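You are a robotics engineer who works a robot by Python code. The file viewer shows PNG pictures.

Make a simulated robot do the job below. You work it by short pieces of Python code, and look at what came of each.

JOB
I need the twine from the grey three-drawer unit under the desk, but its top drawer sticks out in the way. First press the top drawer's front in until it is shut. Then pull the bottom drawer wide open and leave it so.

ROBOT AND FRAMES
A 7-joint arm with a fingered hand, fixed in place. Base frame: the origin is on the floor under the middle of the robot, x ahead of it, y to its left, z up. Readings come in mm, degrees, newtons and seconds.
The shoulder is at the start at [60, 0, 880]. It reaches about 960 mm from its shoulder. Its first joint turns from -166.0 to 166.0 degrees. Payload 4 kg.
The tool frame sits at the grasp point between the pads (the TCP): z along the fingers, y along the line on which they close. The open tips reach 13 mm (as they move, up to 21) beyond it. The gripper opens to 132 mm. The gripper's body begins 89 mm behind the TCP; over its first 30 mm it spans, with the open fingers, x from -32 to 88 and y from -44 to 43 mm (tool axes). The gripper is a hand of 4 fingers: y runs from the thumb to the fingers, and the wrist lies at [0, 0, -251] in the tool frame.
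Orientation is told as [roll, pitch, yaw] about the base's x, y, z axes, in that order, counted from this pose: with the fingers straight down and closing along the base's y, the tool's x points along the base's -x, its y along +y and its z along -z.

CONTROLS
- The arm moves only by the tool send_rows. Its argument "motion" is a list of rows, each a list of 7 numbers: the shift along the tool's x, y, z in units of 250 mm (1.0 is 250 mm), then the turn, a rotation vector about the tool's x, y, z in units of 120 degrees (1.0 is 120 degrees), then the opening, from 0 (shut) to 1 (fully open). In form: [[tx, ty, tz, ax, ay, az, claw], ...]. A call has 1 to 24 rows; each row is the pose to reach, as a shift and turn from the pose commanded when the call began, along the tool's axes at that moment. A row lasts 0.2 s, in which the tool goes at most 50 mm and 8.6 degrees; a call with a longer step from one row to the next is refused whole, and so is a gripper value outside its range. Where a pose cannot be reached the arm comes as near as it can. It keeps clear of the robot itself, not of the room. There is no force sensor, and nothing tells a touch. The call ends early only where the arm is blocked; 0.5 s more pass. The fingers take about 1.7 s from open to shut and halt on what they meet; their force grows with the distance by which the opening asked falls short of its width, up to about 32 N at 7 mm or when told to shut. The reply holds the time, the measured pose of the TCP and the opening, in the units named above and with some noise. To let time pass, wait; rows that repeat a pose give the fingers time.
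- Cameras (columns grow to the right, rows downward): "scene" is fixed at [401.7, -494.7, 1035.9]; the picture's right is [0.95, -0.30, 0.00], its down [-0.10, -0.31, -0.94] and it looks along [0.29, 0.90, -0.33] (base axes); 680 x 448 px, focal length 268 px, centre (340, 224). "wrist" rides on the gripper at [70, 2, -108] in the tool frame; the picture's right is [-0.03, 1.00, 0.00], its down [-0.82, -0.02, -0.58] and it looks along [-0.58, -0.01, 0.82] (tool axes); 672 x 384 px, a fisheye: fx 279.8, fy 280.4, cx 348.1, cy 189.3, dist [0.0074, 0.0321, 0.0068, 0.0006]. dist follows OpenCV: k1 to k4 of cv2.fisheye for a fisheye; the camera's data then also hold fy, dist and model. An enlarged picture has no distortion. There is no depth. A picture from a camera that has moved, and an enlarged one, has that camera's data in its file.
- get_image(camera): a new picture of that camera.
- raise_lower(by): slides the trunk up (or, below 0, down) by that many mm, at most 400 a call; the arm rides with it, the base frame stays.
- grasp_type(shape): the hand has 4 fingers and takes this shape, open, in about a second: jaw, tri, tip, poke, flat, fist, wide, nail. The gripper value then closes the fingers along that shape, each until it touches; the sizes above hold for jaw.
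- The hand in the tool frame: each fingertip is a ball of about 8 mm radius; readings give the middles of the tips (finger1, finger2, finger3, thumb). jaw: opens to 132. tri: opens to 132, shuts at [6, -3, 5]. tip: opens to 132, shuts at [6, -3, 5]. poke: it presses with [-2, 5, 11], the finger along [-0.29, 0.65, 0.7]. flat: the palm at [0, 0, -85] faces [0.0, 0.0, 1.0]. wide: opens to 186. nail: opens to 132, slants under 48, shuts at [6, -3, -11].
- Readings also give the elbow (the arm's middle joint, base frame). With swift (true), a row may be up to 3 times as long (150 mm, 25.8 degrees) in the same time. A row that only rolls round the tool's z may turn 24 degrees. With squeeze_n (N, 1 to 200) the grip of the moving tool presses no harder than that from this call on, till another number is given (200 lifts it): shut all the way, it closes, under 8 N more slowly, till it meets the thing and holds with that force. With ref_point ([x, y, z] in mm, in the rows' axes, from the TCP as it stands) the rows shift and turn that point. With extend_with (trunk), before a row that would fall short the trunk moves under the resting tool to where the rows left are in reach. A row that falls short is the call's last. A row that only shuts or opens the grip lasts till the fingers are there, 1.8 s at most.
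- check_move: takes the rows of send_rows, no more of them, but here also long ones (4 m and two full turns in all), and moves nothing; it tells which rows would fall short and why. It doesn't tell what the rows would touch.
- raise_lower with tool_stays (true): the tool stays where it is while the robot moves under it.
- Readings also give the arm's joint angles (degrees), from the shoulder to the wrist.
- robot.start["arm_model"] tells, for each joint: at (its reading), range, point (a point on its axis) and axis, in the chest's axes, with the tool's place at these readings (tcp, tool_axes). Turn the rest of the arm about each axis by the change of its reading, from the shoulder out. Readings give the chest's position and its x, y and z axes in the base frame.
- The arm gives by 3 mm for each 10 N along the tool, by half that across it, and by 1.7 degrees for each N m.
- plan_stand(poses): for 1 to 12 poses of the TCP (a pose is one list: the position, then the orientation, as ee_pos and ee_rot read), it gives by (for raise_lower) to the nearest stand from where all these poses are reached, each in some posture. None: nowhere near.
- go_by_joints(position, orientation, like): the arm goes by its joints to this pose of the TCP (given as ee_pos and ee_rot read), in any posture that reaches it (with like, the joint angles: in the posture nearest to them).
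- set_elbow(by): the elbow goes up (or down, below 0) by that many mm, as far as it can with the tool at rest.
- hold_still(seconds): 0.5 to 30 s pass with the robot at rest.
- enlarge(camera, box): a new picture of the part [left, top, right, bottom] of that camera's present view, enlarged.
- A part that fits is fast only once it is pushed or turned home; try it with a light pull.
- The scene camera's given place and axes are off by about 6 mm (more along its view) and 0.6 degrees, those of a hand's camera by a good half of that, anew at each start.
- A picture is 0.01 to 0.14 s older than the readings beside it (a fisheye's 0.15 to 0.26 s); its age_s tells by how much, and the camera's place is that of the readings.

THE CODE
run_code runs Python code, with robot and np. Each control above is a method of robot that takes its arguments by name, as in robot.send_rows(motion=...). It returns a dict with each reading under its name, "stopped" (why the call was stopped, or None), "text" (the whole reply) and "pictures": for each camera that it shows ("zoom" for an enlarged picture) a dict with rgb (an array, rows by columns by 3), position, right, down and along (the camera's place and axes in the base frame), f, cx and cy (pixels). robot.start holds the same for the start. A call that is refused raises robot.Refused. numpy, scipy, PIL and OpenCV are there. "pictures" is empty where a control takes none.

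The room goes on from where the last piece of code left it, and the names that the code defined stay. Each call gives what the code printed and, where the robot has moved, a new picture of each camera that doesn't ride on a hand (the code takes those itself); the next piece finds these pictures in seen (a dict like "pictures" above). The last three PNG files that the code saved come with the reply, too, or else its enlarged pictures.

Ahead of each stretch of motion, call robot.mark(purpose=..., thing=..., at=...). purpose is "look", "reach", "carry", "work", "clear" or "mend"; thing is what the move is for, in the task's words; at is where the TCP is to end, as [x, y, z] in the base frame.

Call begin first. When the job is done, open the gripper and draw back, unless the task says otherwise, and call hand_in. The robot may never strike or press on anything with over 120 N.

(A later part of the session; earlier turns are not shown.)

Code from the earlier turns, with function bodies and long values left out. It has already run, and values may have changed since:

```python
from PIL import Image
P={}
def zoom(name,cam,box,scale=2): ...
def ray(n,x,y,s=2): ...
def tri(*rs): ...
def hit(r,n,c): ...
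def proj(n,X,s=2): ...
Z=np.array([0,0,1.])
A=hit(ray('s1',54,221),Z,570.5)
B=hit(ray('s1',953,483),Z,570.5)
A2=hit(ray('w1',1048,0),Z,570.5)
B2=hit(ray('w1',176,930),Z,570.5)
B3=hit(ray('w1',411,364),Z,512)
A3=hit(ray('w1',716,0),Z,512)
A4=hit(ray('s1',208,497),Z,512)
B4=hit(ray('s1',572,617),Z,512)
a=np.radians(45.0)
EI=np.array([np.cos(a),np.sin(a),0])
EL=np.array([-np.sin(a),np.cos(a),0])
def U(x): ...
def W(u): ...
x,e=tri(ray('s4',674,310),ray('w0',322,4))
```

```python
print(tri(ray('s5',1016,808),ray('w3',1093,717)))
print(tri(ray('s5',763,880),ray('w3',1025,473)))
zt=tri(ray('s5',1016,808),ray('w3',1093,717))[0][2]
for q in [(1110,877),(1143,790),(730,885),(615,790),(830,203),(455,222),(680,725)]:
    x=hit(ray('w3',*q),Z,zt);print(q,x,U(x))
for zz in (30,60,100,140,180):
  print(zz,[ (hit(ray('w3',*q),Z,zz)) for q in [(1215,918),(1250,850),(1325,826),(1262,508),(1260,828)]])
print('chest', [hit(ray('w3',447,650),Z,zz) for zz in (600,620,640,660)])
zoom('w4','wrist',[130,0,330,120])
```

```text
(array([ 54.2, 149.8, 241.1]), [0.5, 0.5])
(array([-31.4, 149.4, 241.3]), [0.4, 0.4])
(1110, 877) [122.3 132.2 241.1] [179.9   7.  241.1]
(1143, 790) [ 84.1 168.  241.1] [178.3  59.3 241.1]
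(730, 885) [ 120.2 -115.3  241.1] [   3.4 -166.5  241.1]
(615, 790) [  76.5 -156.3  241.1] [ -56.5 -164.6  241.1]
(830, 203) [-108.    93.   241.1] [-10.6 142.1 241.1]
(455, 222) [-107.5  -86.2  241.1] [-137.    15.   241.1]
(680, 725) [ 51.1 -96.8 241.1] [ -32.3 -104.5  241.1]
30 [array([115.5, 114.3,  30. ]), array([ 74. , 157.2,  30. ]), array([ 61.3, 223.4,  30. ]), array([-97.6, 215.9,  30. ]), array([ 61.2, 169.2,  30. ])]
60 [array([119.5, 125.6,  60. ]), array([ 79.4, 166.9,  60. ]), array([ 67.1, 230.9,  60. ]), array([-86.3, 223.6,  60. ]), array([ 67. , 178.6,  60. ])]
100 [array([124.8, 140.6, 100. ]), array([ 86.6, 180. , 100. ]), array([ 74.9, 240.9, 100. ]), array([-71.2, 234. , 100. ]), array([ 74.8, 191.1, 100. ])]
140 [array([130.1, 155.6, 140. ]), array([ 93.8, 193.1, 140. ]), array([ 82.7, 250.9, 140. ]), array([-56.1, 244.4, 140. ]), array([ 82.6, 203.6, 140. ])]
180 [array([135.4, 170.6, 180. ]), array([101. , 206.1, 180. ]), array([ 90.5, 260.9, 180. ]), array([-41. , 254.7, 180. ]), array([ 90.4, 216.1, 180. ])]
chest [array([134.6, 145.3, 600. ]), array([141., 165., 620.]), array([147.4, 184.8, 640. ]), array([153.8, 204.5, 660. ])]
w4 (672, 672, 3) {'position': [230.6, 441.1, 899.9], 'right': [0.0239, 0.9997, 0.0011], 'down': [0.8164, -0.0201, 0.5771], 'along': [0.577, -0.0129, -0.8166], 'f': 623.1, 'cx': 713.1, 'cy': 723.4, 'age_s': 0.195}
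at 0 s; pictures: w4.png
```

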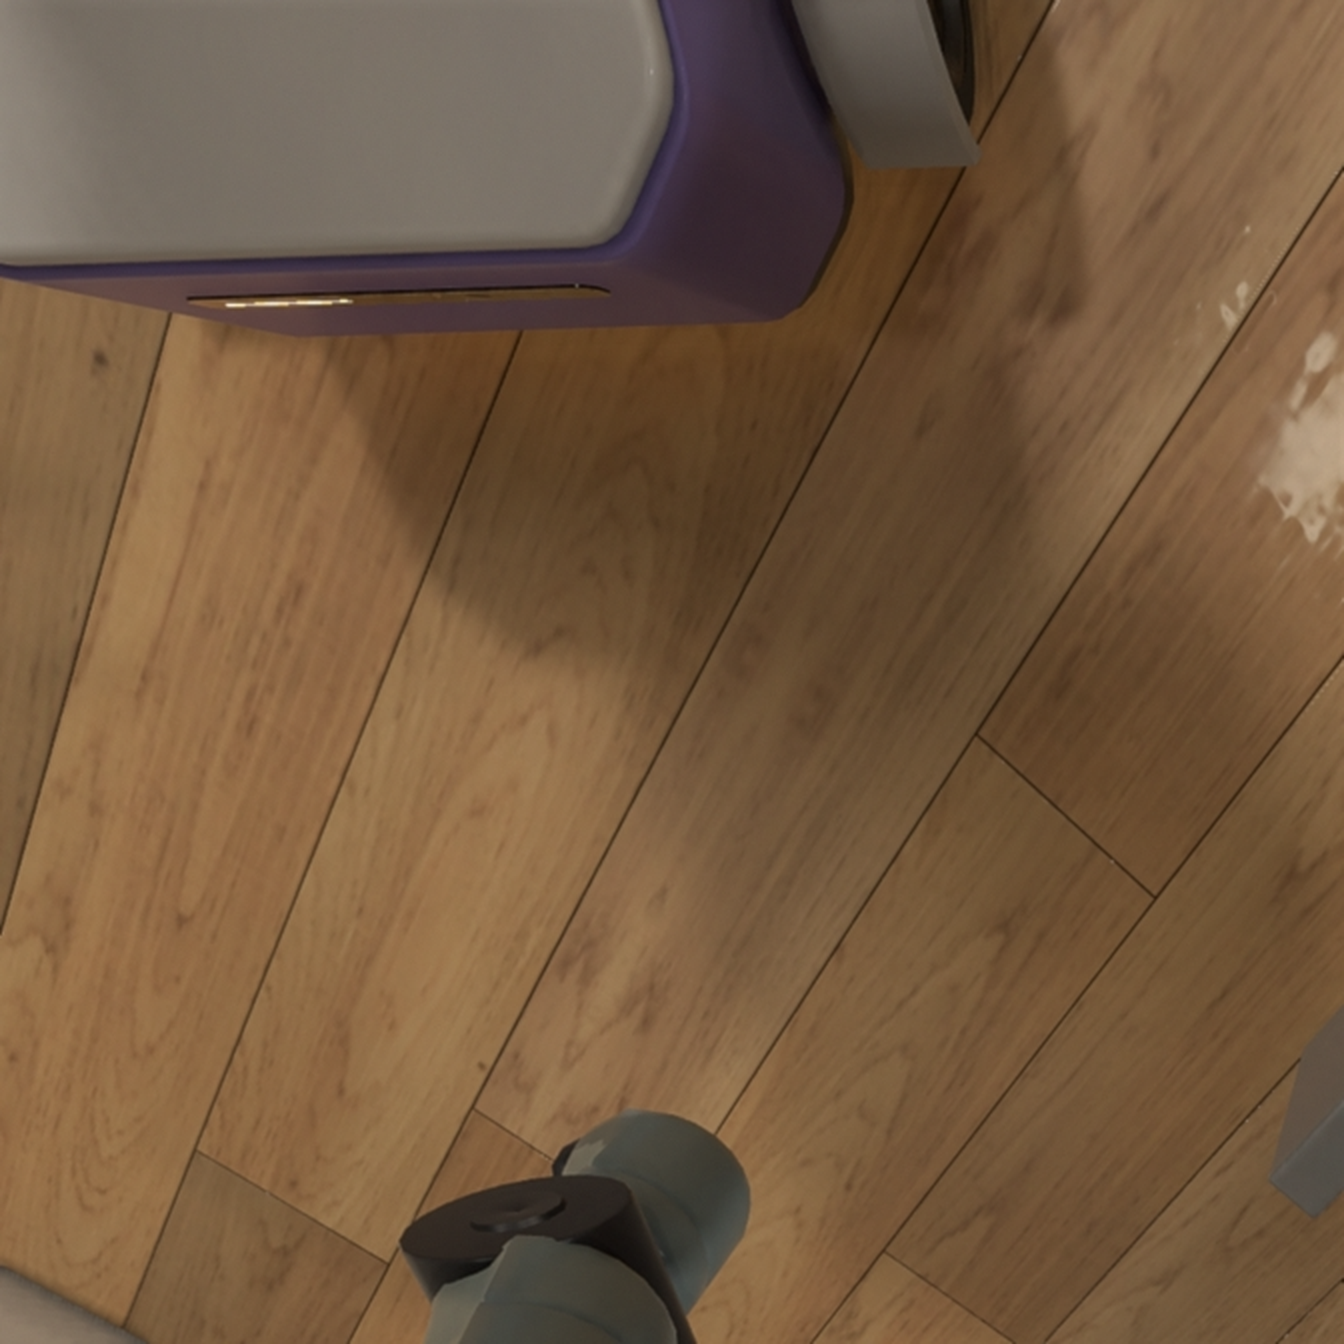

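```python
from scipy.spatial.transform import Rotation as Rot, Slerp
R0=np.diag([-1.,1,-1])
def Rof(rpy): return Rot.from_euler('xyz',rpy,degrees=True).as_matrix()@R0
def rpy(R): return Rot.from_matrix(R@R0.T).as_euler('xyz',degrees=True)
def Rt(phi):
    f=np.radians(phi)
    return np.column_stack([EL,np.sin(f)*EI+np.cos(f)*Z,np.cos(f)*EI-np.sin(f)*Z])
cmd={'p':np.array([301.4,437.1,793.2]),'R':Rof([0,0,0.05])}
def rows_of(poses,c=None):
    c=c or cmd; out=[]
    for p,R,g in poses:
        t=c['R'].T@(p-c['p'])/250; r=Rot.from_matrix(c['R'].T@R).as_rotvec(degrees=True)/120
        out.append([float(v) for v in (*t,*r,g)])
    return out
def steps(poses):
    pp,RR=cmd['p'],cmd['R'];o=[]
    for p,R,g in poses:
        o.append((round(float(np.linalg.norm(p-pp)),1),round(float(np.degrees(Rot.from_matrix(RR.T@R).magnitude())),1)));pp,RR=p,R
    return o
def show(r):
    print('t',r['time'],'U',U(np.array(r['ee_pos'])),'cmdU',U(cmd['p']),'rot',r['ee_rot'],'cmd',rpy(cmd['R']),'w',r['gripper_width'],'stopped',r['stopped'])
    print(' q',r['joint angles'],'elbowU',U(np.array(r['elbow'])),'chest',r['chest position'],'tips',r['fingertips'])
def go(poses,**kw):
    global last
    r=robot.send_rows(motion=rows_of(poses),**kw); last=r
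    cmd['p'],cmd['R']=poses[-1][0].copy(),poses[-1][1].copy()
    show(r)
    if r['stopped']: print(r['text'])
    return r
def bez(pts,t):
    pts=[np.array(p,float) for p in pts]
    while len(pts)>1: pts=[(1-t)*a+t*b for a,b in zip(pts,pts[1:])]
    return pts[0]
def ease(n,k=0.25):
    # trapezoid speed
    t=(np.arange(n*50)+.5)/(n*50); v=np.minimum(1,np.minimum(t,1-t)/k); s=np.cumsum(v)/v.sum()
    return s[49::50]
def curve(ptsU,R1,g0,g1,n,k=0.2,gfrac=0.7):
    pts=[U(cmd['p'])]+ptsU
    ts=np.linspace(0,1,400); C=np.array([bez(pts,t) for t in ts]); L=np.r_[0,np.cumsum(np.linalg.norm(np.diff(C,axis=0),axis=1))]
    sl=Slerp([0,1],Rot.from_matrix([cmd['R'],R1])); out=[]
    for s in ease(n,k):
        s=min(s,1.); t=np.interp(s*L[-1],L,ts)
        out.append((W(bez(pts,t)),sl(s).as_matrix(),float(g0+(g1-g0)*min(1,s/gfrac))))
    return out
app=curve([[470,150,770],[420,226,575],[490,226,549]],Rt(35),1,0,14)
print(steps(app))
for p,R,g in app: print(U(p),U(p-251*R[:,2]),round(g,2))
print(robot.check_move(motion=rows_of(app+[(W([560,226,549]),Rt(35),0),(W([626,226,549]),Rt(35),0)]))['text'])
for phi in (45,55,60):
    ps=[list(W([i,226,152]))+list(rpy(Rt(phi))) for i in (602,500,400,300,230)]
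    print(phi,robot.plan_stand(poses=[[float(v) for v in p] for p in ps])['text'])
```

```text
[(4.9, 1.1), (14.7, 3.3), (24.4, 5.5), (27.5, 6.2), (27.5, 6.2), (27.5, 6.2), (27.5, 6.2), (27.5, 6.2), (27.5, 6.2), (27.5, 6.2), (27.5, 6.2), (24.2, 5.5), (14.7, 3.3), (4.9, 1.1)]
[519.   99.3 791.6] [ 515.3   97.8 1042.5] 0.98
[510.1 108.9 784.8] [ 495.4  103.2 1035.3] 0.91
[497.5 123.5 769.9] [ 464.4  111.7 1018.4] 0.8
[485.8 138.4 749.9] [431.7 121.2 994.4] 0.67
[476.1 152.1 728.1] [401.2 130.9 966.7] 0.54
[468.2 164.9 705. ] [372.8 141.3 936. ] 0.41
[462.1 177.  681.1] [346.7 152.6 902.6] 0.29
[457.8 188.5 656.4] [323.3 164.9 867. ] 0.16
[455.6 199.3 631.2] [303.2 178.1 829.4] 0.03
[456.5 209.4 605.6] [287.3 192.1 790.1] 0.0
[462.1 218.3 580.2] [277.5 206.6 749.9] 0.0
[473.9 224.2 559.9] [277.2 218.5 715.6] 0.0
[485.5 225.9 551. ] [282.  224.4 697.9] 0.0
[490. 226. 549.] [284.4 226.  693. ] 0.0
every row is in reach
fingertips at the last pose, as now bent (base frame): [[303.0, 648.0, 607.0], [329.0, 623.0, 607.0], [268.0, 563.0, 486.0], [243.0, 588.0, 486.0]]
45 by: None
55 by: None
60 by: None
at 0 s; pictures: scene
```

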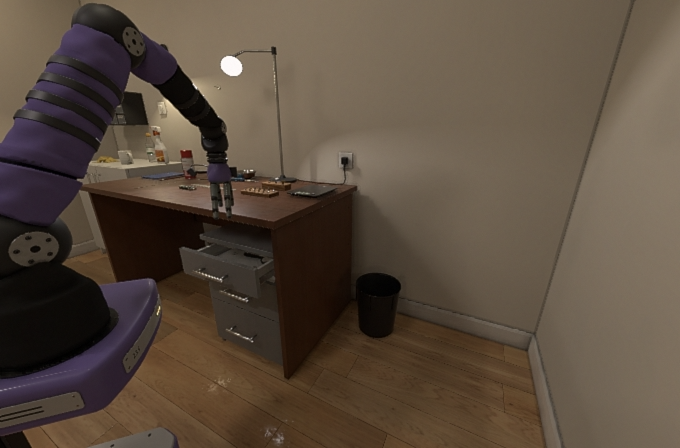

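```python
def ps_(poses): 
    return robot.plan_stand(poses=[[float(v) for v in list(p)+list(rpy(R))] for p,R in poses])['text']
for phi in (30,45,55,65,75):
    print(phi,[(i,ps_([(W([i,226,152]),Rt(phi))])) for i in (602,450,350,300,250,200)])
```

```text
30 [(602, 'by: -300.0'), (450, 'by: -200.0'), (350, 'by: None'), (300, 'by: None'), (250, 'by: None'), (200, 'by: None')]
45 [(602, 'by: -300.0'), (450, 'by: -200.0'), (350, 'by: -100.0'), (300, 'by: -100.0'), (250, 'by: None'), (200, 'by: None')]
55 [(602, 'by: -300.0'), (450, 'by: -100.0'), (350, 'by: -100.0'), (300, 'by: -200.0'), (250, 'by: -200.0'), (200, 'by: None')]
65 [(602, 'by: -300.0'), (450, 'by: -100.0'), (350, 'by: -100.0'), (300, 'by: -100.0'), (250, 'by: -100.0'), (200, 'by: None')]
75 [(602, 'by: -300.0'), (450, 'by: -200.0'), (350, 'by: -100.0'), (300, 'by: -100.0'), (250, 'by: -100.0'), (200, 'by: None')]
at 0 s; pictures: scene
```

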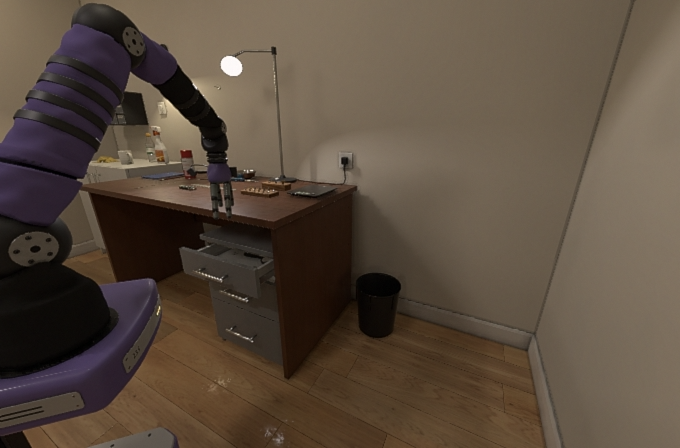

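```python
for phi in (55,60,65,70):
  for lat in (226,245):
    print(phi,lat,[(e,ps_([(W([i,lat,152]),Rt(phi)) for i in (602,450,e)])) for e in (320,280,250,230)])
am=robot.start['arm_model']
def fk(q):
    R=np.eye(3);t=np.zeros(3);pts=[]
    for i in range(7):
        p=np.array(am['point'][i]);ax=np.array(am['axis'][i]);ax=ax/np.linalg.norm(ax)
        pts.append(R@p+t)
        Ri=Rot.from_rotvec(ax*np.radians(q[i]-am['at'][i])).as_matrix()
        t=R@(p-Ri@p)+t;R=R@Ri
    return R@np.array(am['tcp'])+t,R@np.array(am['tool_axes']).T,pts
from scipy.optimize import least_squares
lo,hi=np.array(am['range']).T
def ik(p,R,zc,q0):
    def f(q):
        a,b,_=fk(q)
        return np.r_[a+[0,0,zc]-p,200*Rot.from_matrix(R.T@b).as_rotvec(),0.02*(q-q0)]
    s=least_squares(f,np.clip(q0,lo+.1,hi-.1),bounds=(lo,hi));return s.x,np.linalg.norm(s.fun[:6])
q=np.array(am['at'])
for p,R,g in app[::2]+[(W([626,226,549]),Rt(35),0)]:
    q,e=ik(p,R,880,q);pts=fk(q)[2];print(q,round(e,1),U(pts[3]+[0,0,880]),U(pts[5]+[0,0,880]))
q1=q
for zc in (680,630,580):
    q=q1;print(zc)
    for i in (602,500,400,300,250,200):
        q,e=ik(W([i,226,152]),Rt(62),zc,q);pts=fk(q)[2];print(i,q,round(e,1),U(pts[3]+[0,0,zc]),U(pts[5]+[0,0,zc]),pts[5]+[0,0,zc])
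```

```text
55 226 [(320, 'by: -300.0'), (280, 'by: -300.0'), (250, 'by: -300.0'), (230, 'by: None')]
55 245 [(320, 'by: -300.0'), (280, 'by: -300.0'), (250, 'by: -300.0'), (230, 'by: -300.0')]
60 226 [(320, 'by: -300.0'), (280, 'by: -300.0'), (250, 'by: -300.0'), (230, 'by: None')]
60 245 [(320, 'by: -300.0'), (280, 'by: -300.0'), (250, 'by: -300.0'), (230, 'by: -300.0')]
65 226 [(320, 'by: -300.0'), (280, 'by: -300.0'), (250, 'by: -300.0'), (230, 'by: -300.0')]
65 245 [(320, 'by: -300.0'), (280, 'by: -300.0'), (250, 'by: -300.0'), (230, 'by: -300.0')]
70 226 [(320, 'by: -300.0'), (280, 'by: -300.0'), (250, 'by: -300.0'), (230, 'by: -300.0')]
70 245 [(320, 'by: -300.0'), (280, 'by: -300.0'), (250, 'by: -300.0'), (230, 'by: -300.0')]
[-49.4  27.1  16.2  97.3  -8.8  55.9 -20.6] 0.0 [ 241.4  -16.6 1192.8] [ 515.3   97.8 1042.8]
[-53.   23.   15.  108.7  -9.2  41.3 -11.1] 0.0 [ 217.2   -8.  1206.2] [ 464.3  111.7 1018.7]
[-67.   21.7   4.4 121.7 -14.4  19.3   7.2] 0.0 [ 200.3   24.6 1209.7] [401.1 130.8 967. ]
[-96.8  28.5 -22.3 130.7  -2.   -3.5  12.5] 0.0 [ 181.3  111.4 1188.5] [346.6 152.5 902.9]
[-109.    41.2  -27.1  133.9   14.6  -22.8   16.8] 0.0 [ 175.4  191.4 1136.4] [302.9 178.  829.6]
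[-115.2   55.9  -25.7  129.9   30.5  -35.6   23.3] 0.0 [ 167.7  257.7 1059.7] [277.3 206.5 750. ]
[-116.8   65.3  -25.4  122.9   40.8  -39.8   25.7] 0.0 [ 167.   284.9 1004.2] [281.7 224.3 698.1]
[-103.6   70.2  -29.7  102.    33.9  -28.7   21.2] 0.0 [245.3 254.1 974.5] [420.1 226.  693.1]
680
602 [-88.5  87.3 -18.3  75.2  28.7  -3.   17. ] 0.0 [319.6 204.1 662.1] [484.  226.  373.9] [182.4 502.  373.9]
500 [-94.1  82.3 -12.6  94.7  28.9 -17.6  20.3] 0.0 [291.7 232.6 693.8] [382.  226.  373.9] [110.3 429.9 373.9]
400 [-101.1   80.7   -7.9  108.1   32.6  -29.    24.6] 0.0 [253.1 262.7 703.1] [282.  226.  373.9] [ 39.6 359.2 373.9]
300 [-109.9   81.3   -2.   117.1   39.6  -38.    29.1] 0.0 [201.2 292.9 699. ] [182.  226.  373.9] [-31.1 288.5 373.9]
250 [-114.8   82.     1.4  119.9   44.3  -41.5   31.1] 0.0 [169.8 306.3 694.3] [132.  225.9 373.9] [-66.4 253.1 373.9]
200 [-119.9   82.9    5.3  121.4   49.8  -44.3   32.7] 0.0 [135.5 317.1 689.1] [ 82.  225.9 373.9] [-101.8  217.7  373.9]
630
602 [-88.6  79.7 -17.9  82.3  27.5  -2.8  15.9] 0.0 [318.1 204.6 661.2] [484.  226.  373.9] [182.4 502.  373.9]
500 [-94.4  74.7 -13.  101.2  28.5 -16.7  19.2] 0.0 [287.2 229.9 692.5] [382.  226.  373.9] [110.3 429.9 373.9]
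400 [-101.5   73.    -8.5  114.7   32.5  -27.9   23.7] 0.0 [247.8 258.4 703. ] [282.  226.  373.9] [ 39.6 359.2 373.9]
300 [-110.5   73.4   -2.7  124.    39.8  -36.8   28.7] 0.0 [195.2 288.9 700.1] [182.  226.  373.9] [-31.1 288.5 373.9]
250 [-115.6   74.     0.7  126.9   44.9  -40.1   31.1] 0.0 [163.  302.8 695.9] [132.  225.9 373.9] [-66.4 253.1 373.9]
200 [-121.1   74.8    4.6  128.5   50.8  -42.6   33.1] 0.0 [127.1 314.1 691.3] [ 82.  225.9 373.9] [-101.8  217.7  373.9]
580
602 [-89.3  72.6 -18.6  87.9  27.   -1.4  14.9] 0.0 [310.6 202.9 656.7] [484.  226.  373.9] [182.4 502.  373.9]
500 [-95.3  67.3 -14.3 106.6  28.6 -14.6  18. ] 0.0 [276.3 224.9 689.1] [382.  226.  373.9] [110.3 429.9 373.9]
400 [-102.7   65.1  -10.   120.3   32.9  -25.5   22.6] 0.0 [235.2 250.8 702.1] [282.  226.  373.9] [ 39.6 359.2 373.9]
300 [-112.1   65.1   -4.5  129.9   40.6  -33.9   28. ] 0.0 [181.4 279.9 702. ] [182.  226.  373.9] [-31.1 288.5 373.9]
250 [-117.6   65.6   -1.1  132.9   46.   -37.    30.6] 0.0 [147.9 293.4 699.1] [132.  225.9 373.9] [-66.4 253.1 373.9]
200 [-123.6   66.1    2.7  134.7   52.5  -39.    32.8] 0.0 [110.3 304.1 695.8] [ 82.  225.9 373.9] [-101.8  217.7  373.9]
at 0 s; pictures: scene
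```

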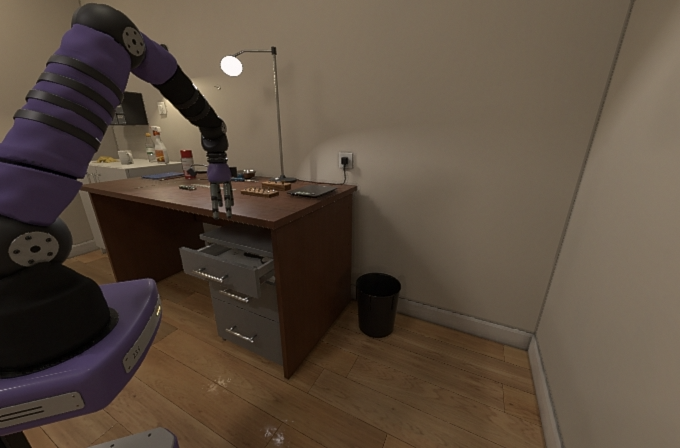

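```python
robot.mark(purpose='reach',thing="top drawer's front",at=[float(v) for v in W([490,226,549])])
r=go(app)
w=robot.get_image(camera='wrist');P['w5']=w['pictures']['wrist']
Image.fromarray(P['w5']['rgb']).resize((1344,768),Image.LANCZOS).save('w5.png')
zoom('s6','scene',[150,200,310,340])
zoom('w6','wrist',[170,10,530,370])
```

```text
t 4.3 U [489.2 226.3 548.5] cmdU [490. 226. 549.] rot [55.0, -0.1, -45.0] cmd [ 55.   0. -45.] w 0.0 stopped None
 q [-105.5, 62.6, -13.3, 121.9, 45.6, -48.4, 13.2] elbowU [ 220.8  253.6 1017.9] chest [-0.8, 0.1, 879.3] tips [[17.9, 4.5, 4.3], [-18.3, 3.8, 5.7], [-17.7, -4.2, 5.2], [17.8, -5.0, 4.3]]
s6 (448, 680, 3) {'position': [401.7, -494.7, 1035.9], 'right': [0.9524, -0.3048, 0.0], 'down': [-0.1003, -0.3134, -0.9443], 'along': [0.2878, 0.8994, -0.329], 'f': 858.1, 'cx': 692.0, 'cy': 76.8, 'age_s': 0.033}
w6 (672, 672, 3) {'position': [73.0, 494.7, 611.6], 'right': [0.4192, 0.3891, 0.8203], 'down': [0.2334, -0.9193, 0.3169], 'along': [0.8774, 0.0586, -0.4762], 'f': 389.3, 'cx': 331.2, 'cy': 334.1, 'age_s': 0.168}
at 4 s; pictures: scene, w5.png, s6.png, w6.png
```

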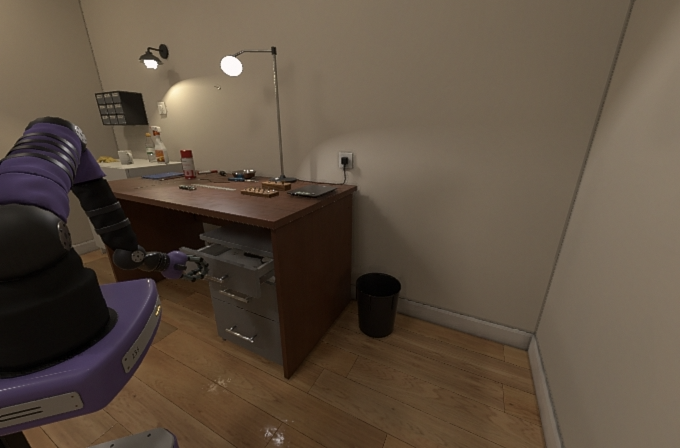

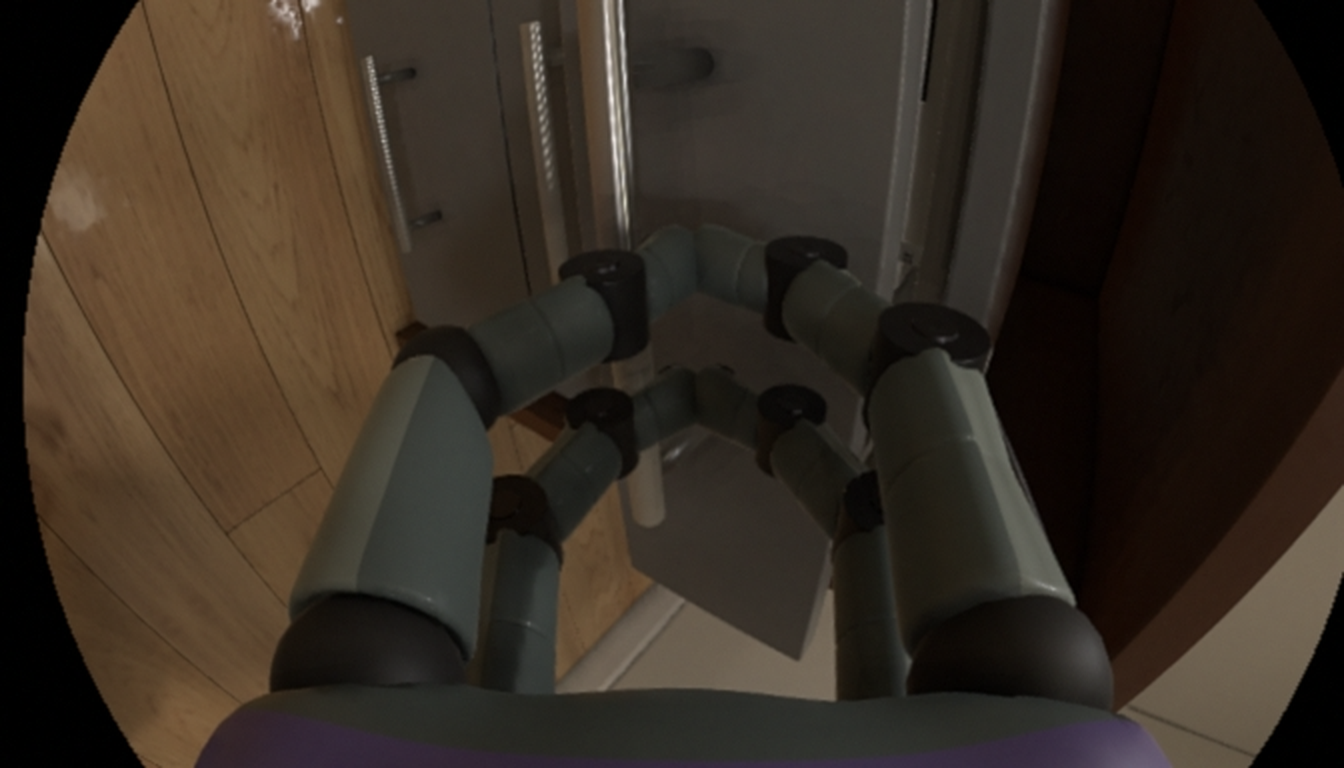

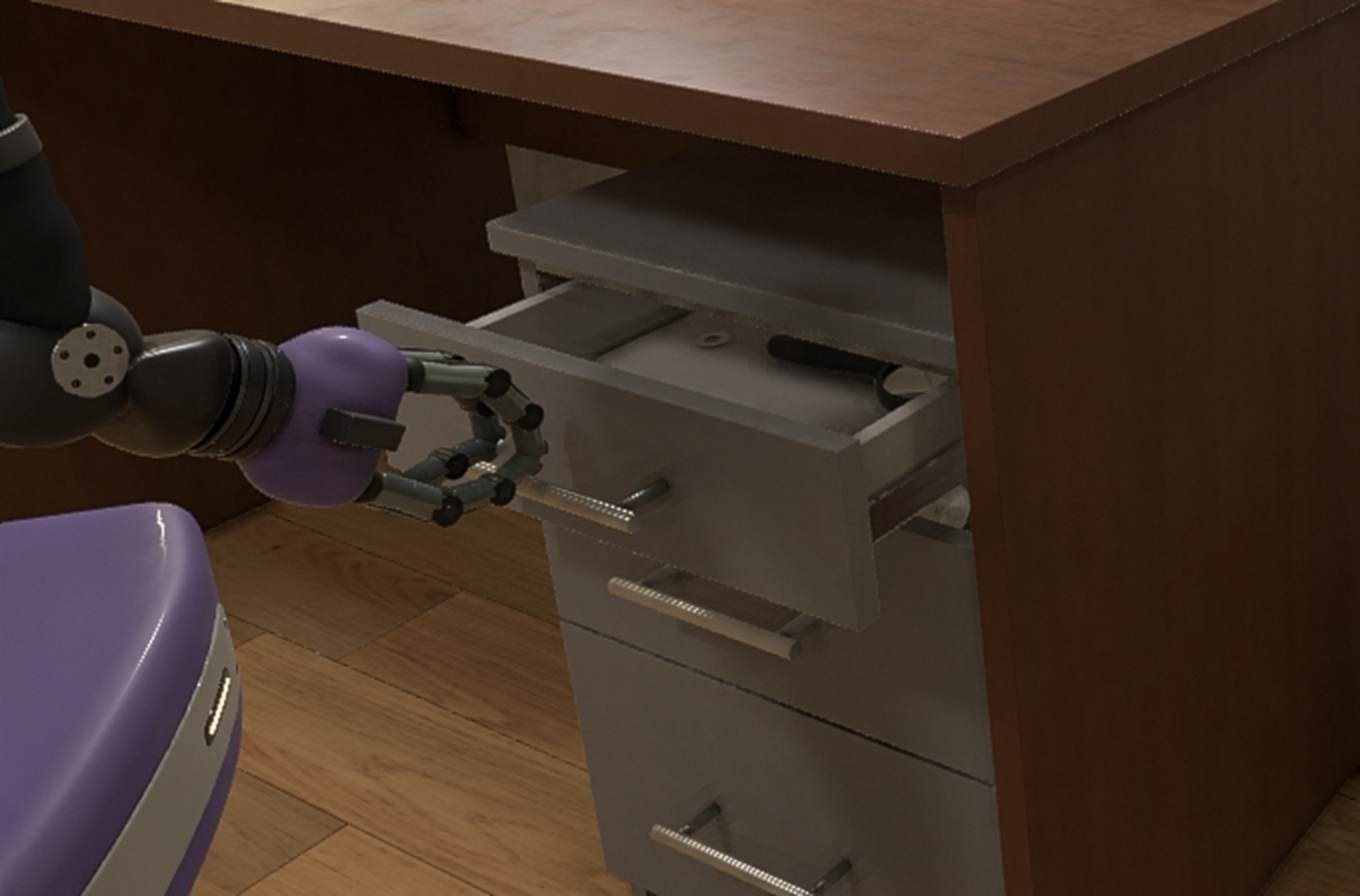

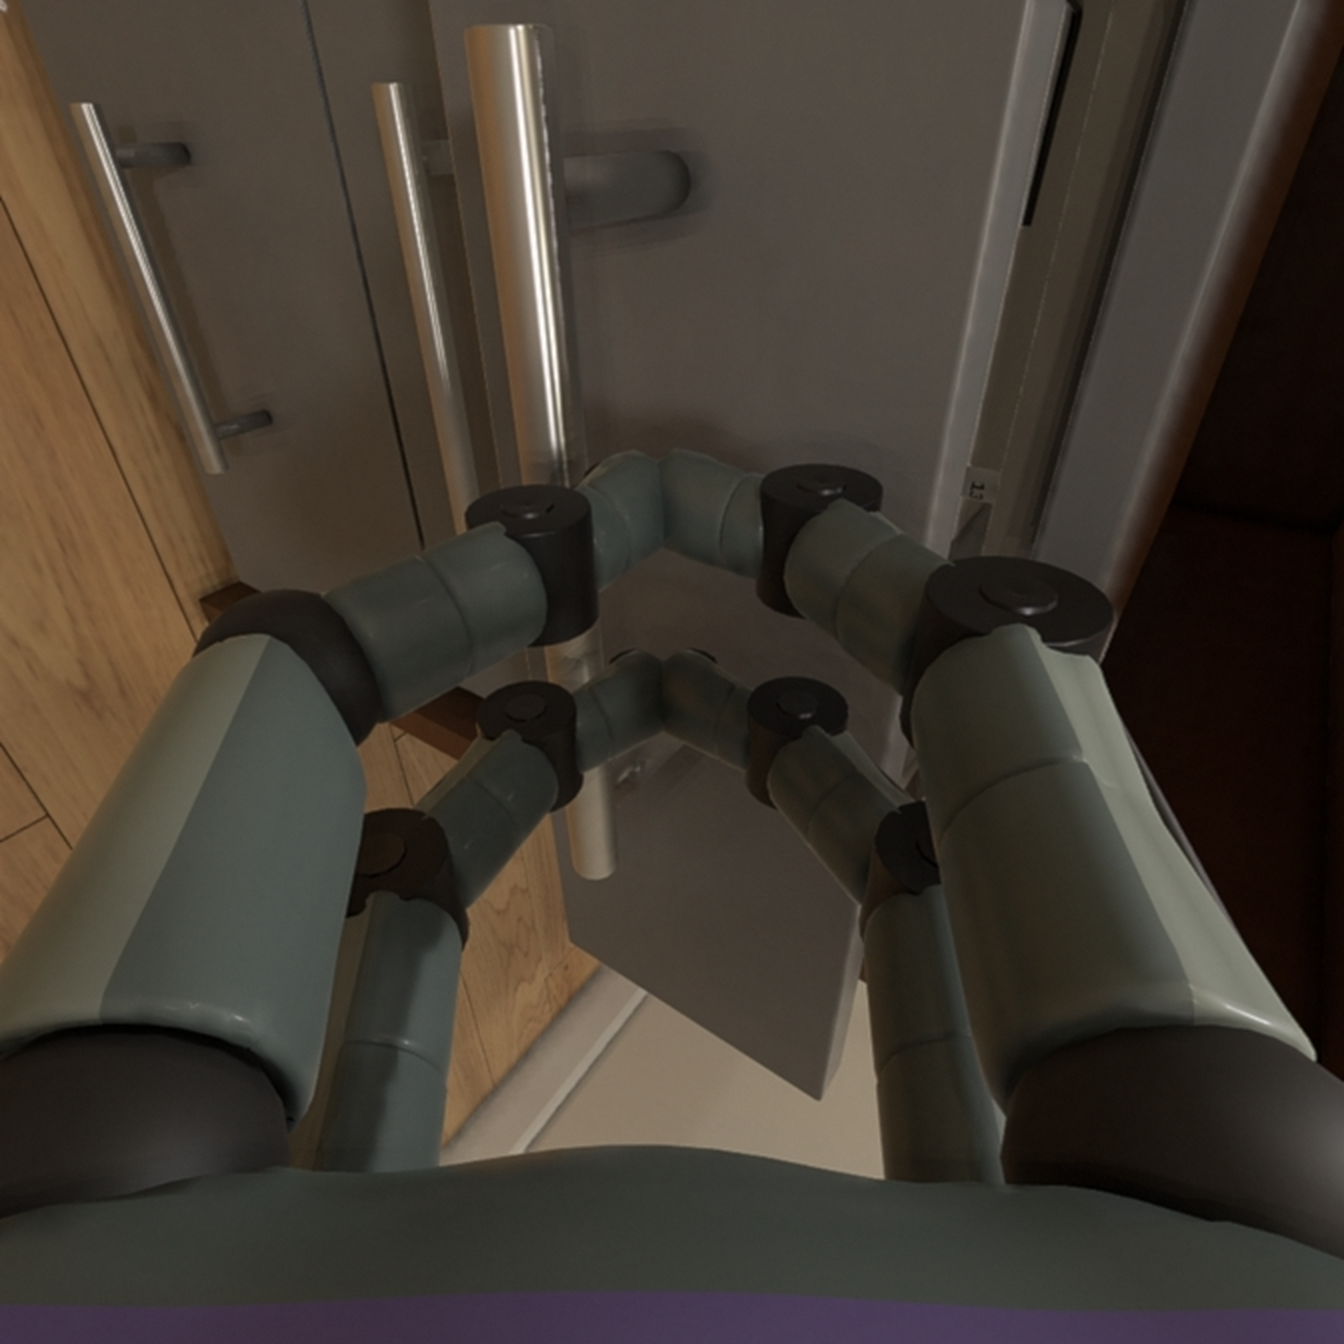

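```python
pm=np.array(last['ee_pos']);Rm=Rof(last['ee_rot'])
def toolpt(r,xx):
    x=hit(r,Rm[:,0],Rm[:,0]@pm+xx);return Rm.T@(x-pm),U(x)-U(pm)
for nm,qq in [('dist low',(530,507)),('dist up',(822,486)),('dist up rim',(882,492)),('dist up rim2',(762,488)),('mid up',(1018,595)),('mid up rim',(1113,615)),('tip',(660,455))]:
    print(nm,[toolpt(ray('w6',*qq),xx) for xx in (27,)])
for nm,qq in [('far dist low',(526,708)),('far dist up',(797,705)),('far mid low',(378,850))]:
    print(nm,[toolpt(ray('w6',*qq),xx) for xx in (-9,)])
for nm,rs in [('top barL',[ray('w6',508,32),ray('s1',208,497)]),('top barR',[ray('w6',594,868),ray('s1',572,617),ray('w1',411,364)]),
 ('mid barL',[ray('w6',387,86),ray('s1',531,735)]),('bot barL',[ray('w6',84,105),ray('s2',409,317)]),('bot barR',[ray('w6',215,469),ray('s2',695,440)]),
 ('bot postL',[ray('w6',186,154),ray('s2',508,276)]),('bot postR',[ray('w6',268,417),ray('s2',722,371)]),('top postL',[ray('w6',665,182),ray('s1',353,460)]),
 ('TR',[ray('w6',820,1099),ray('s1',953,483),ray('w1',176,930)]),('BR',[ray('w6',571,942),ray('s1',990,821),ray('w1',209,793)])]:
    x,e=tri(*rs);print(nm,U(x),e)
```

```text
dist low [(array([ 27. , -18.1,  -4.7]), array([-14.3,  27. , -12.2]))]
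dist up [(array([27. , 24.1,  0.5]), array([14.3, 27. , 19.4]))]
dist up rim [(array([27. , 32.3, -2.2]), array([16.7, 27. , 27.6]))]
dist up rim2 [(array([27. , 15.3,  0.3]), array([ 9. , 27. , 12.3]))]
mid up [(array([ 27. ,  40.6, -32.1]), array([-3. , 27.1, 51.6]))]
mid up rim [(array([ 27. ,  49. , -36.7]), array([-1.9, 27.1, 61.2]))]
tip [(array([27. ,  0.3, 14.9]), array([12.4, 27. , -8.3]))]
far dist low [(array([ -9. , -23.1,  -4.9]), array([-17.3,  -9. , -16.1]))]
far dist up [(array([-9. , 22.4, -5.5]), array([ 8.3, -9. , 21.5]))]
far mid low [(array([ -9. , -39. , -35.7]), array([-51.6,  -9. , -11.5]))]
top barL [499.5 307.8 515. ] [2.4, 2.4]
top barR [500.7 140.1 515.4] [2.1, 1.8, 2.2]
mid barL [600.5 307.7 364.9] [2.4, 2.4]
bot barL [602.9 308.2 153.7] [3.1, 3.1]
bot barR [602.8 139.9 155.5] [1.4, 1.4]
bot postL [640.9 288.3 155.5] [3.1, 3.1]
bot postR [640.4 159.3 155.6] [3.3, 3.3]
top postL [537.8 288.1 514.6] [1.9, 1.9]
TR [540.6  16.3 572.9] [1.9, 1.7, 1.6]
BR [540.6  14.4 457.9] [1.9, 2.4, 1.2]
at 4 s; pictures: none, as the robot has not moved
```

```python
ins=[498,508,517,526,538,552,566,580,593,604,612,617,620,622]
poses=[(W([i,226,550]),Rt(35),0) for i in ins]
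robot.mark(purpose='work',thing="press the top drawer's front in until shut",at=[float(v) for v in poses[-1][0]])
r=go(poses)
zoom('s7','scene',[180,215,294,310])
zoom('w7','wrist',[170,10,530,370])
```

```text
t 7.5 U [621.5 226.3 550.2] cmdU [622. 226. 550.] rot [55.0, -0.1, -45.0] cmd [ 55.  -0. -45.] w 0.0 stopped None
 q [-95.0, 66.2, -17.9, 102.7, 40.0, -35.1, 5.8] elbowU [278.7 220.  997.7] chest [0.9, -0.8, 880.4] tips [[17.9, 4.5, 4.3], [-18.3, 3.8, 5.7], [-18.2, -5.2, 5.5], [17.8, -5.0, 4.3]]
s7 (448, 680, 3) {'position': [401.7, -494.7, 1035.9], 'right': [0.9524, -0.3048, 0.0], 'down': [-0.1003, -0.3134, -0.9443], 'along': [0.2878, 0.8994, -0.329], 'f': 1264.6, 'cx': 825.7, 'cy': 42.4, 'age_s': 0.052}
w7 (672, 672, 3) {'position': [168.1, 589.1, 612.3], 'right': [0.4207, 0.3893, 0.8194], 'down': [0.2338, -0.9193, 0.3166], 'along': [0.8766, 0.0583, -0.4778], 'f': 389.3, 'cx': 331.2, 'cy': 334.1, 'age_s': 0.187}
at 8 s; pictures: scene, s7.png, w7.png
```

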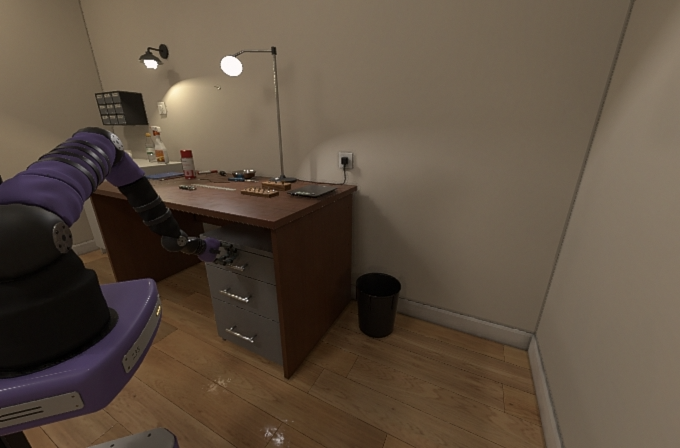

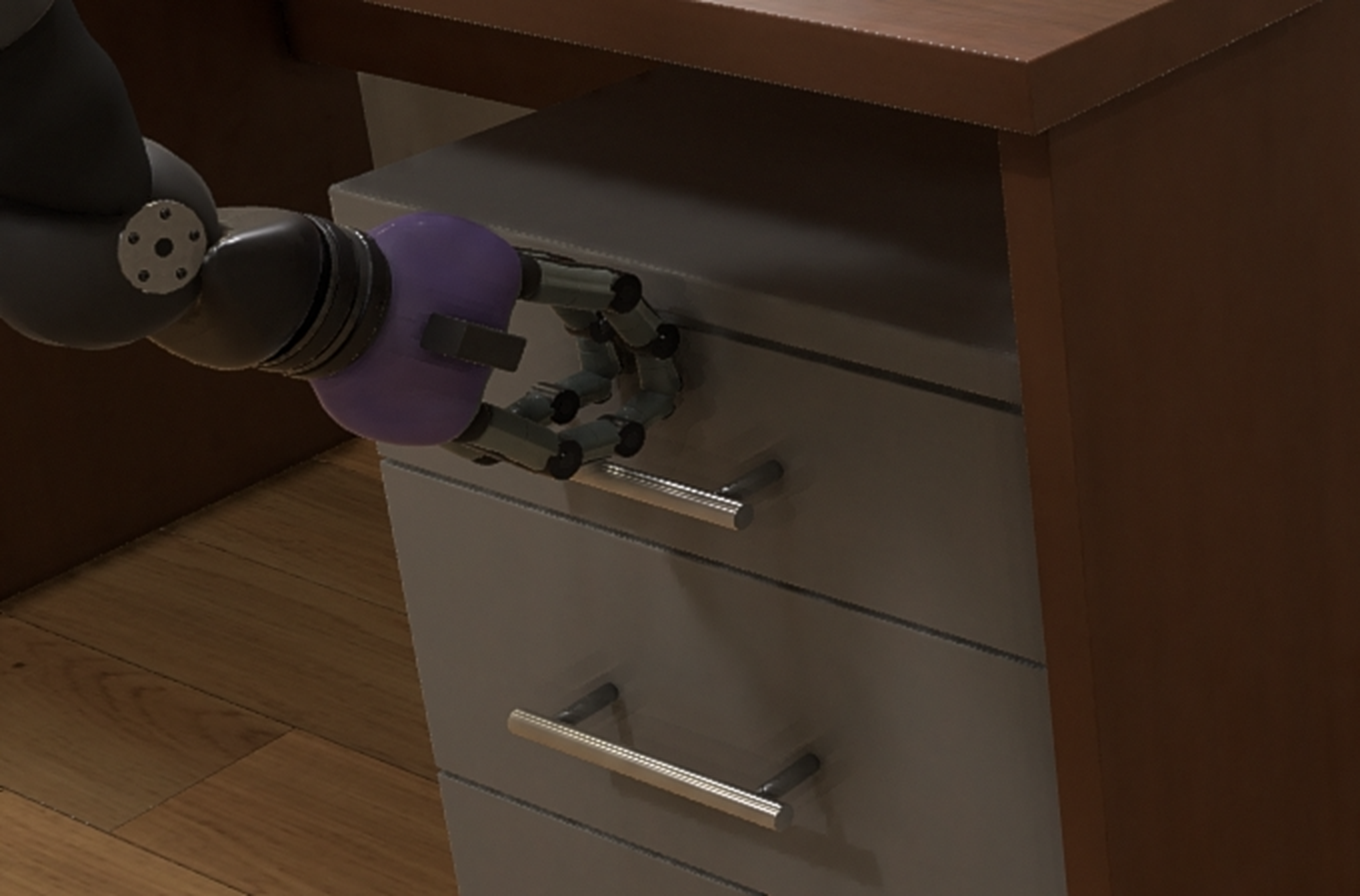

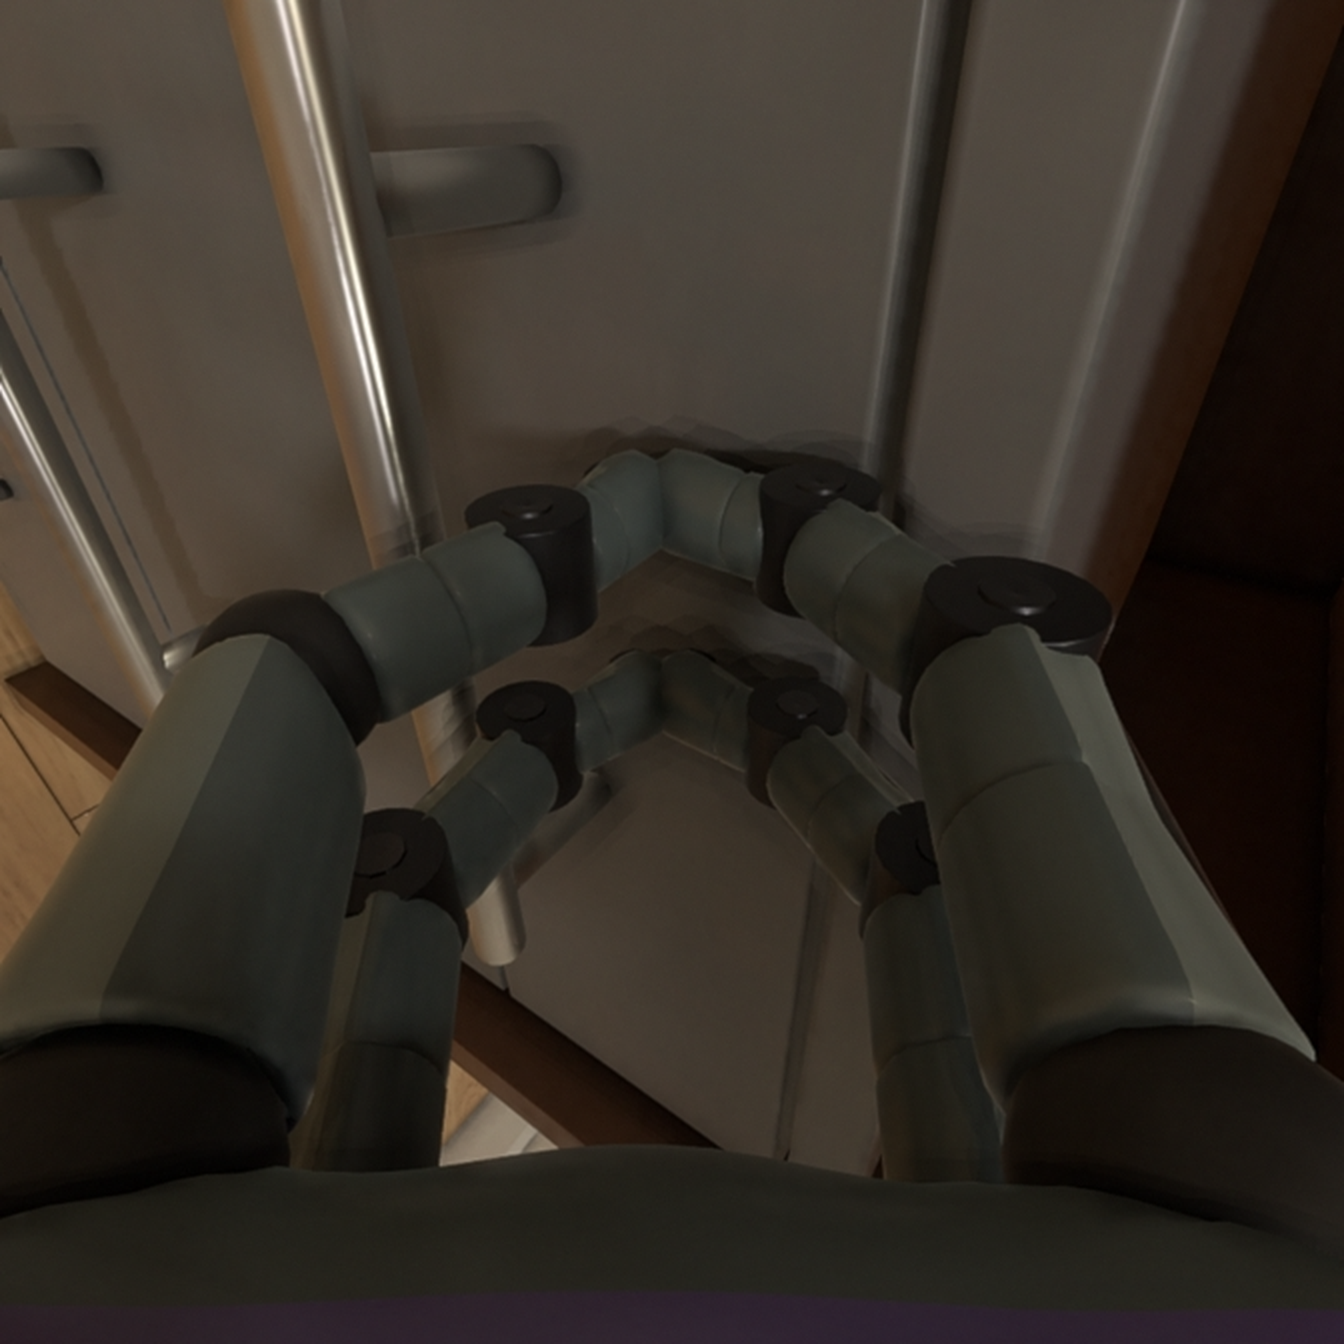

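```python
for nm,r_,l in [('top barR',ray('s7',743,516),142),('mid barR',ray('s7',783,816),142),('top postR',ray('s7',774,470),161.4),('mid postR',ray('s7',811,765),161.4)]:
    print(nm,U(hit(r_,EL,l)))
zoom('s8','scene',[200,245,245,305])
zoom('s9','scene',[235,255,285,305])
```

```text
top barR [602.2 142.  512.3]
mid barR [602.3 142.  363. ]
top postR [638.8 161.4 512.1]
mid postR [638.5 161.4 361.4]
s8 (448, 680, 3) {'position': [401.7, -494.7, 1035.9], 'right': [0.9524, -0.3048, 0.0], 'down': [-0.1003, -0.3134, -0.9443], 'along': [0.2878, 0.8994, -0.329], 'f': 2002.3, 'cx': 1217.3, 'cy': -156.8, 'age_s': 0.052}
s9 (448, 680, 3) {'position': [401.7, -494.7, 1035.9], 'right': [0.9524, -0.3048, 0.0], 'down': [-0.1003, -0.3134, -0.9443], 'along': [0.2878, 0.8994, -0.329], 'f': 2402.7, 'cx': 1056.8, 'cy': -277.8, 'age_s': 0.052}
at 8 s; pictures: s8.png, s9.png
```

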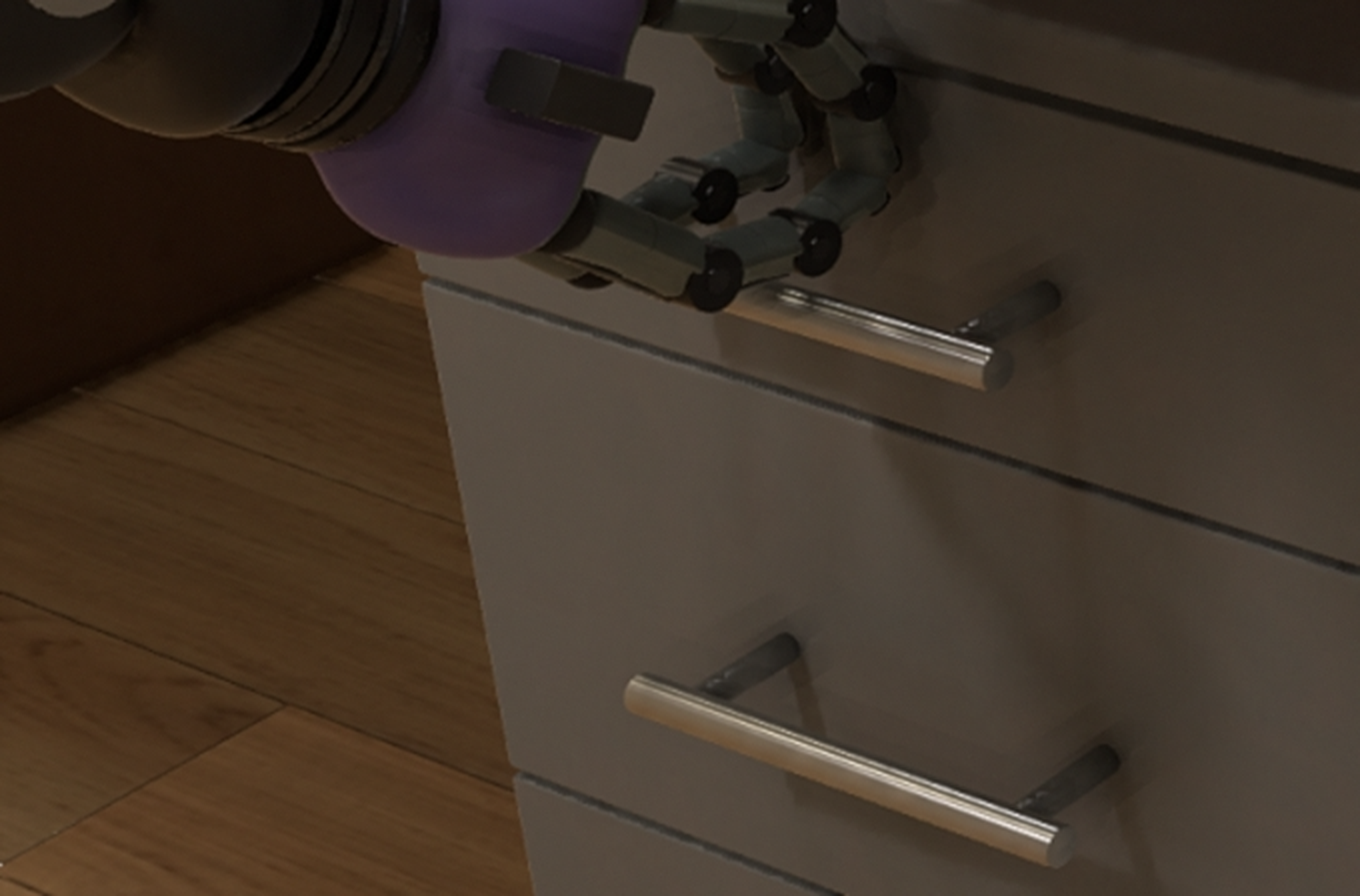

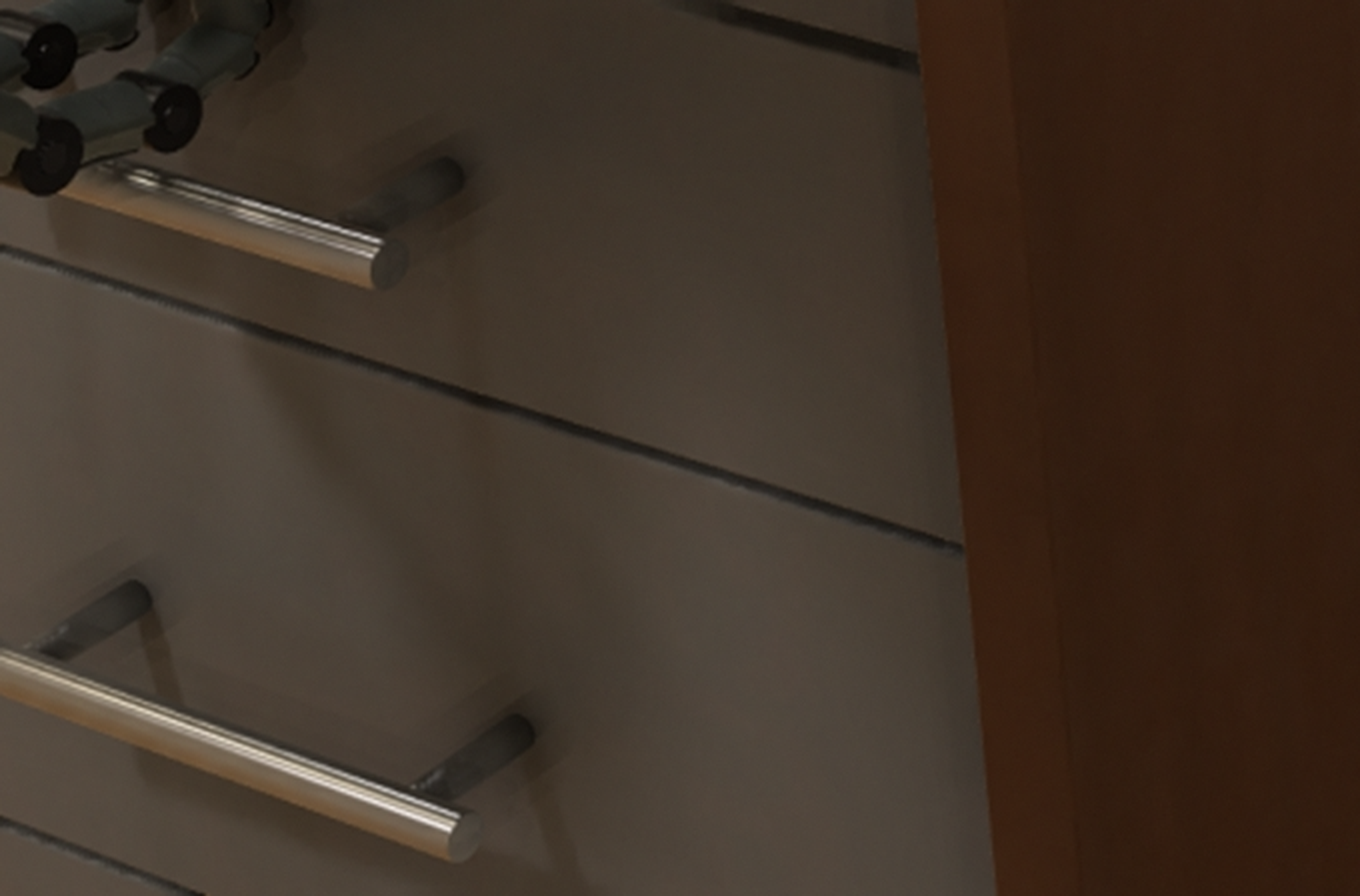

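```python
print('slab left edge',U(hit(ray('s7',330,187),EL,431.8)),U(hit(ray('s7',650,72),EL,431.8)))
print('desk back',U(hit(ray('s3',1263,197),Z,747.2)))
back=curve([[560,226,560],[520,236,540],[520,240,505]],Rt(43),0,30/132,9,k=0.25,gfrac=1.0)
print(steps(back))
for p,R,g in back: print(U(p),round(g*132))
print(robot.check_move(motion=rows_of(back))['text'])
q=np.array(last['joint angles'])
for p,R,g in back[-1:]:
    q,e=ik(p,R,880,q);print(q)
for i,zz,phi in [(520,205,43),(608,148,43),(500,150,48),(400,150,55),(300,150,62),(230,150,66)]:
    q,e=ik(W([i,240,zz]),Rt(phi),580,q);pts=fk(q)[2];print(i,q,round(e,1),U(pts[3]+[0,0,580]),pts[5]+[0,0,580])
print(ps_([(W([i,240,zz]),Rt(phi)) for i,zz,phi in [(520,205,43),(608,148,43),(500,150,48),(400,150,55),(300,150,62),(230,150,66)]]))
```

```text
slab left edge [638.1 431.8 596.7] [829.5 431.8 595.9]
desk back [1282.5  -46.   747.2]
[(4.2, 0.3), (12.6, 0.8), (18.6, 1.2), (18.9, 1.2), (18.9, 1.2), (18.8, 1.2), (18.5, 1.2), (12.6, 0.8), (4.2, 0.3)]
[617.8 226.  550.6] 1
[605.3 226.2 552. ] 4
[586.7 227.1 552.5] 8
[568.  228.7 550.6] 13
[550.  231.1 545.4] 17
[534.1 234.2 535.8] 22
[523.3 237.6 521.2] 26
[520.2 239.5 509.2] 29
[520. 240. 505.] 30
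every row is in reach
fingertips at the last pose, as now bent (base frame): [[190.0, 555.0, 506.0], [215.0, 529.0, 505.0], [211.0, 525.0, 498.0], [185.0, 551.0, 500.0]]
[-99.9  65.9 -12.6 111.8  43.4 -36.7   8.8]
520 [-99.9  65.9 -12.6 111.8  43.4 -36.7   8.8] 0.0 [251.5 241.2 697.9] [ 68.  407.4 376.3]
608 [-93.3  77.4 -15.3  91.8  42.4 -28.6   4.9] 0.0 [294.9 226.3 625.4] [130.2 469.6 319.3]
500 [-98.1  71.5  -9.8 108.2  42.3 -34.9   9.8] 0.0 [264.9 243.5 662.4] [ 64.9 404.3 336.7]
400 [-102.    67.4   -4.2  119.4   44.4  -36.4   13.3] 0.0 [238.2 254.4 687.5] [ 11.2 350.6 355.8]
300 [-106.3   65.1    2.3  127.6   48.   -37.    17.2] 0.0 [209.4 266.2 702.2] [-41.  298.3 371.9]
230 [-110.3   64.6    7.5  131.7   51.7  -38.    20.6] 0.0 [184.1 277.5 705.1] [-79.4 260.  379.6]
by: -300.0
at 8 s; pictures: scene
```

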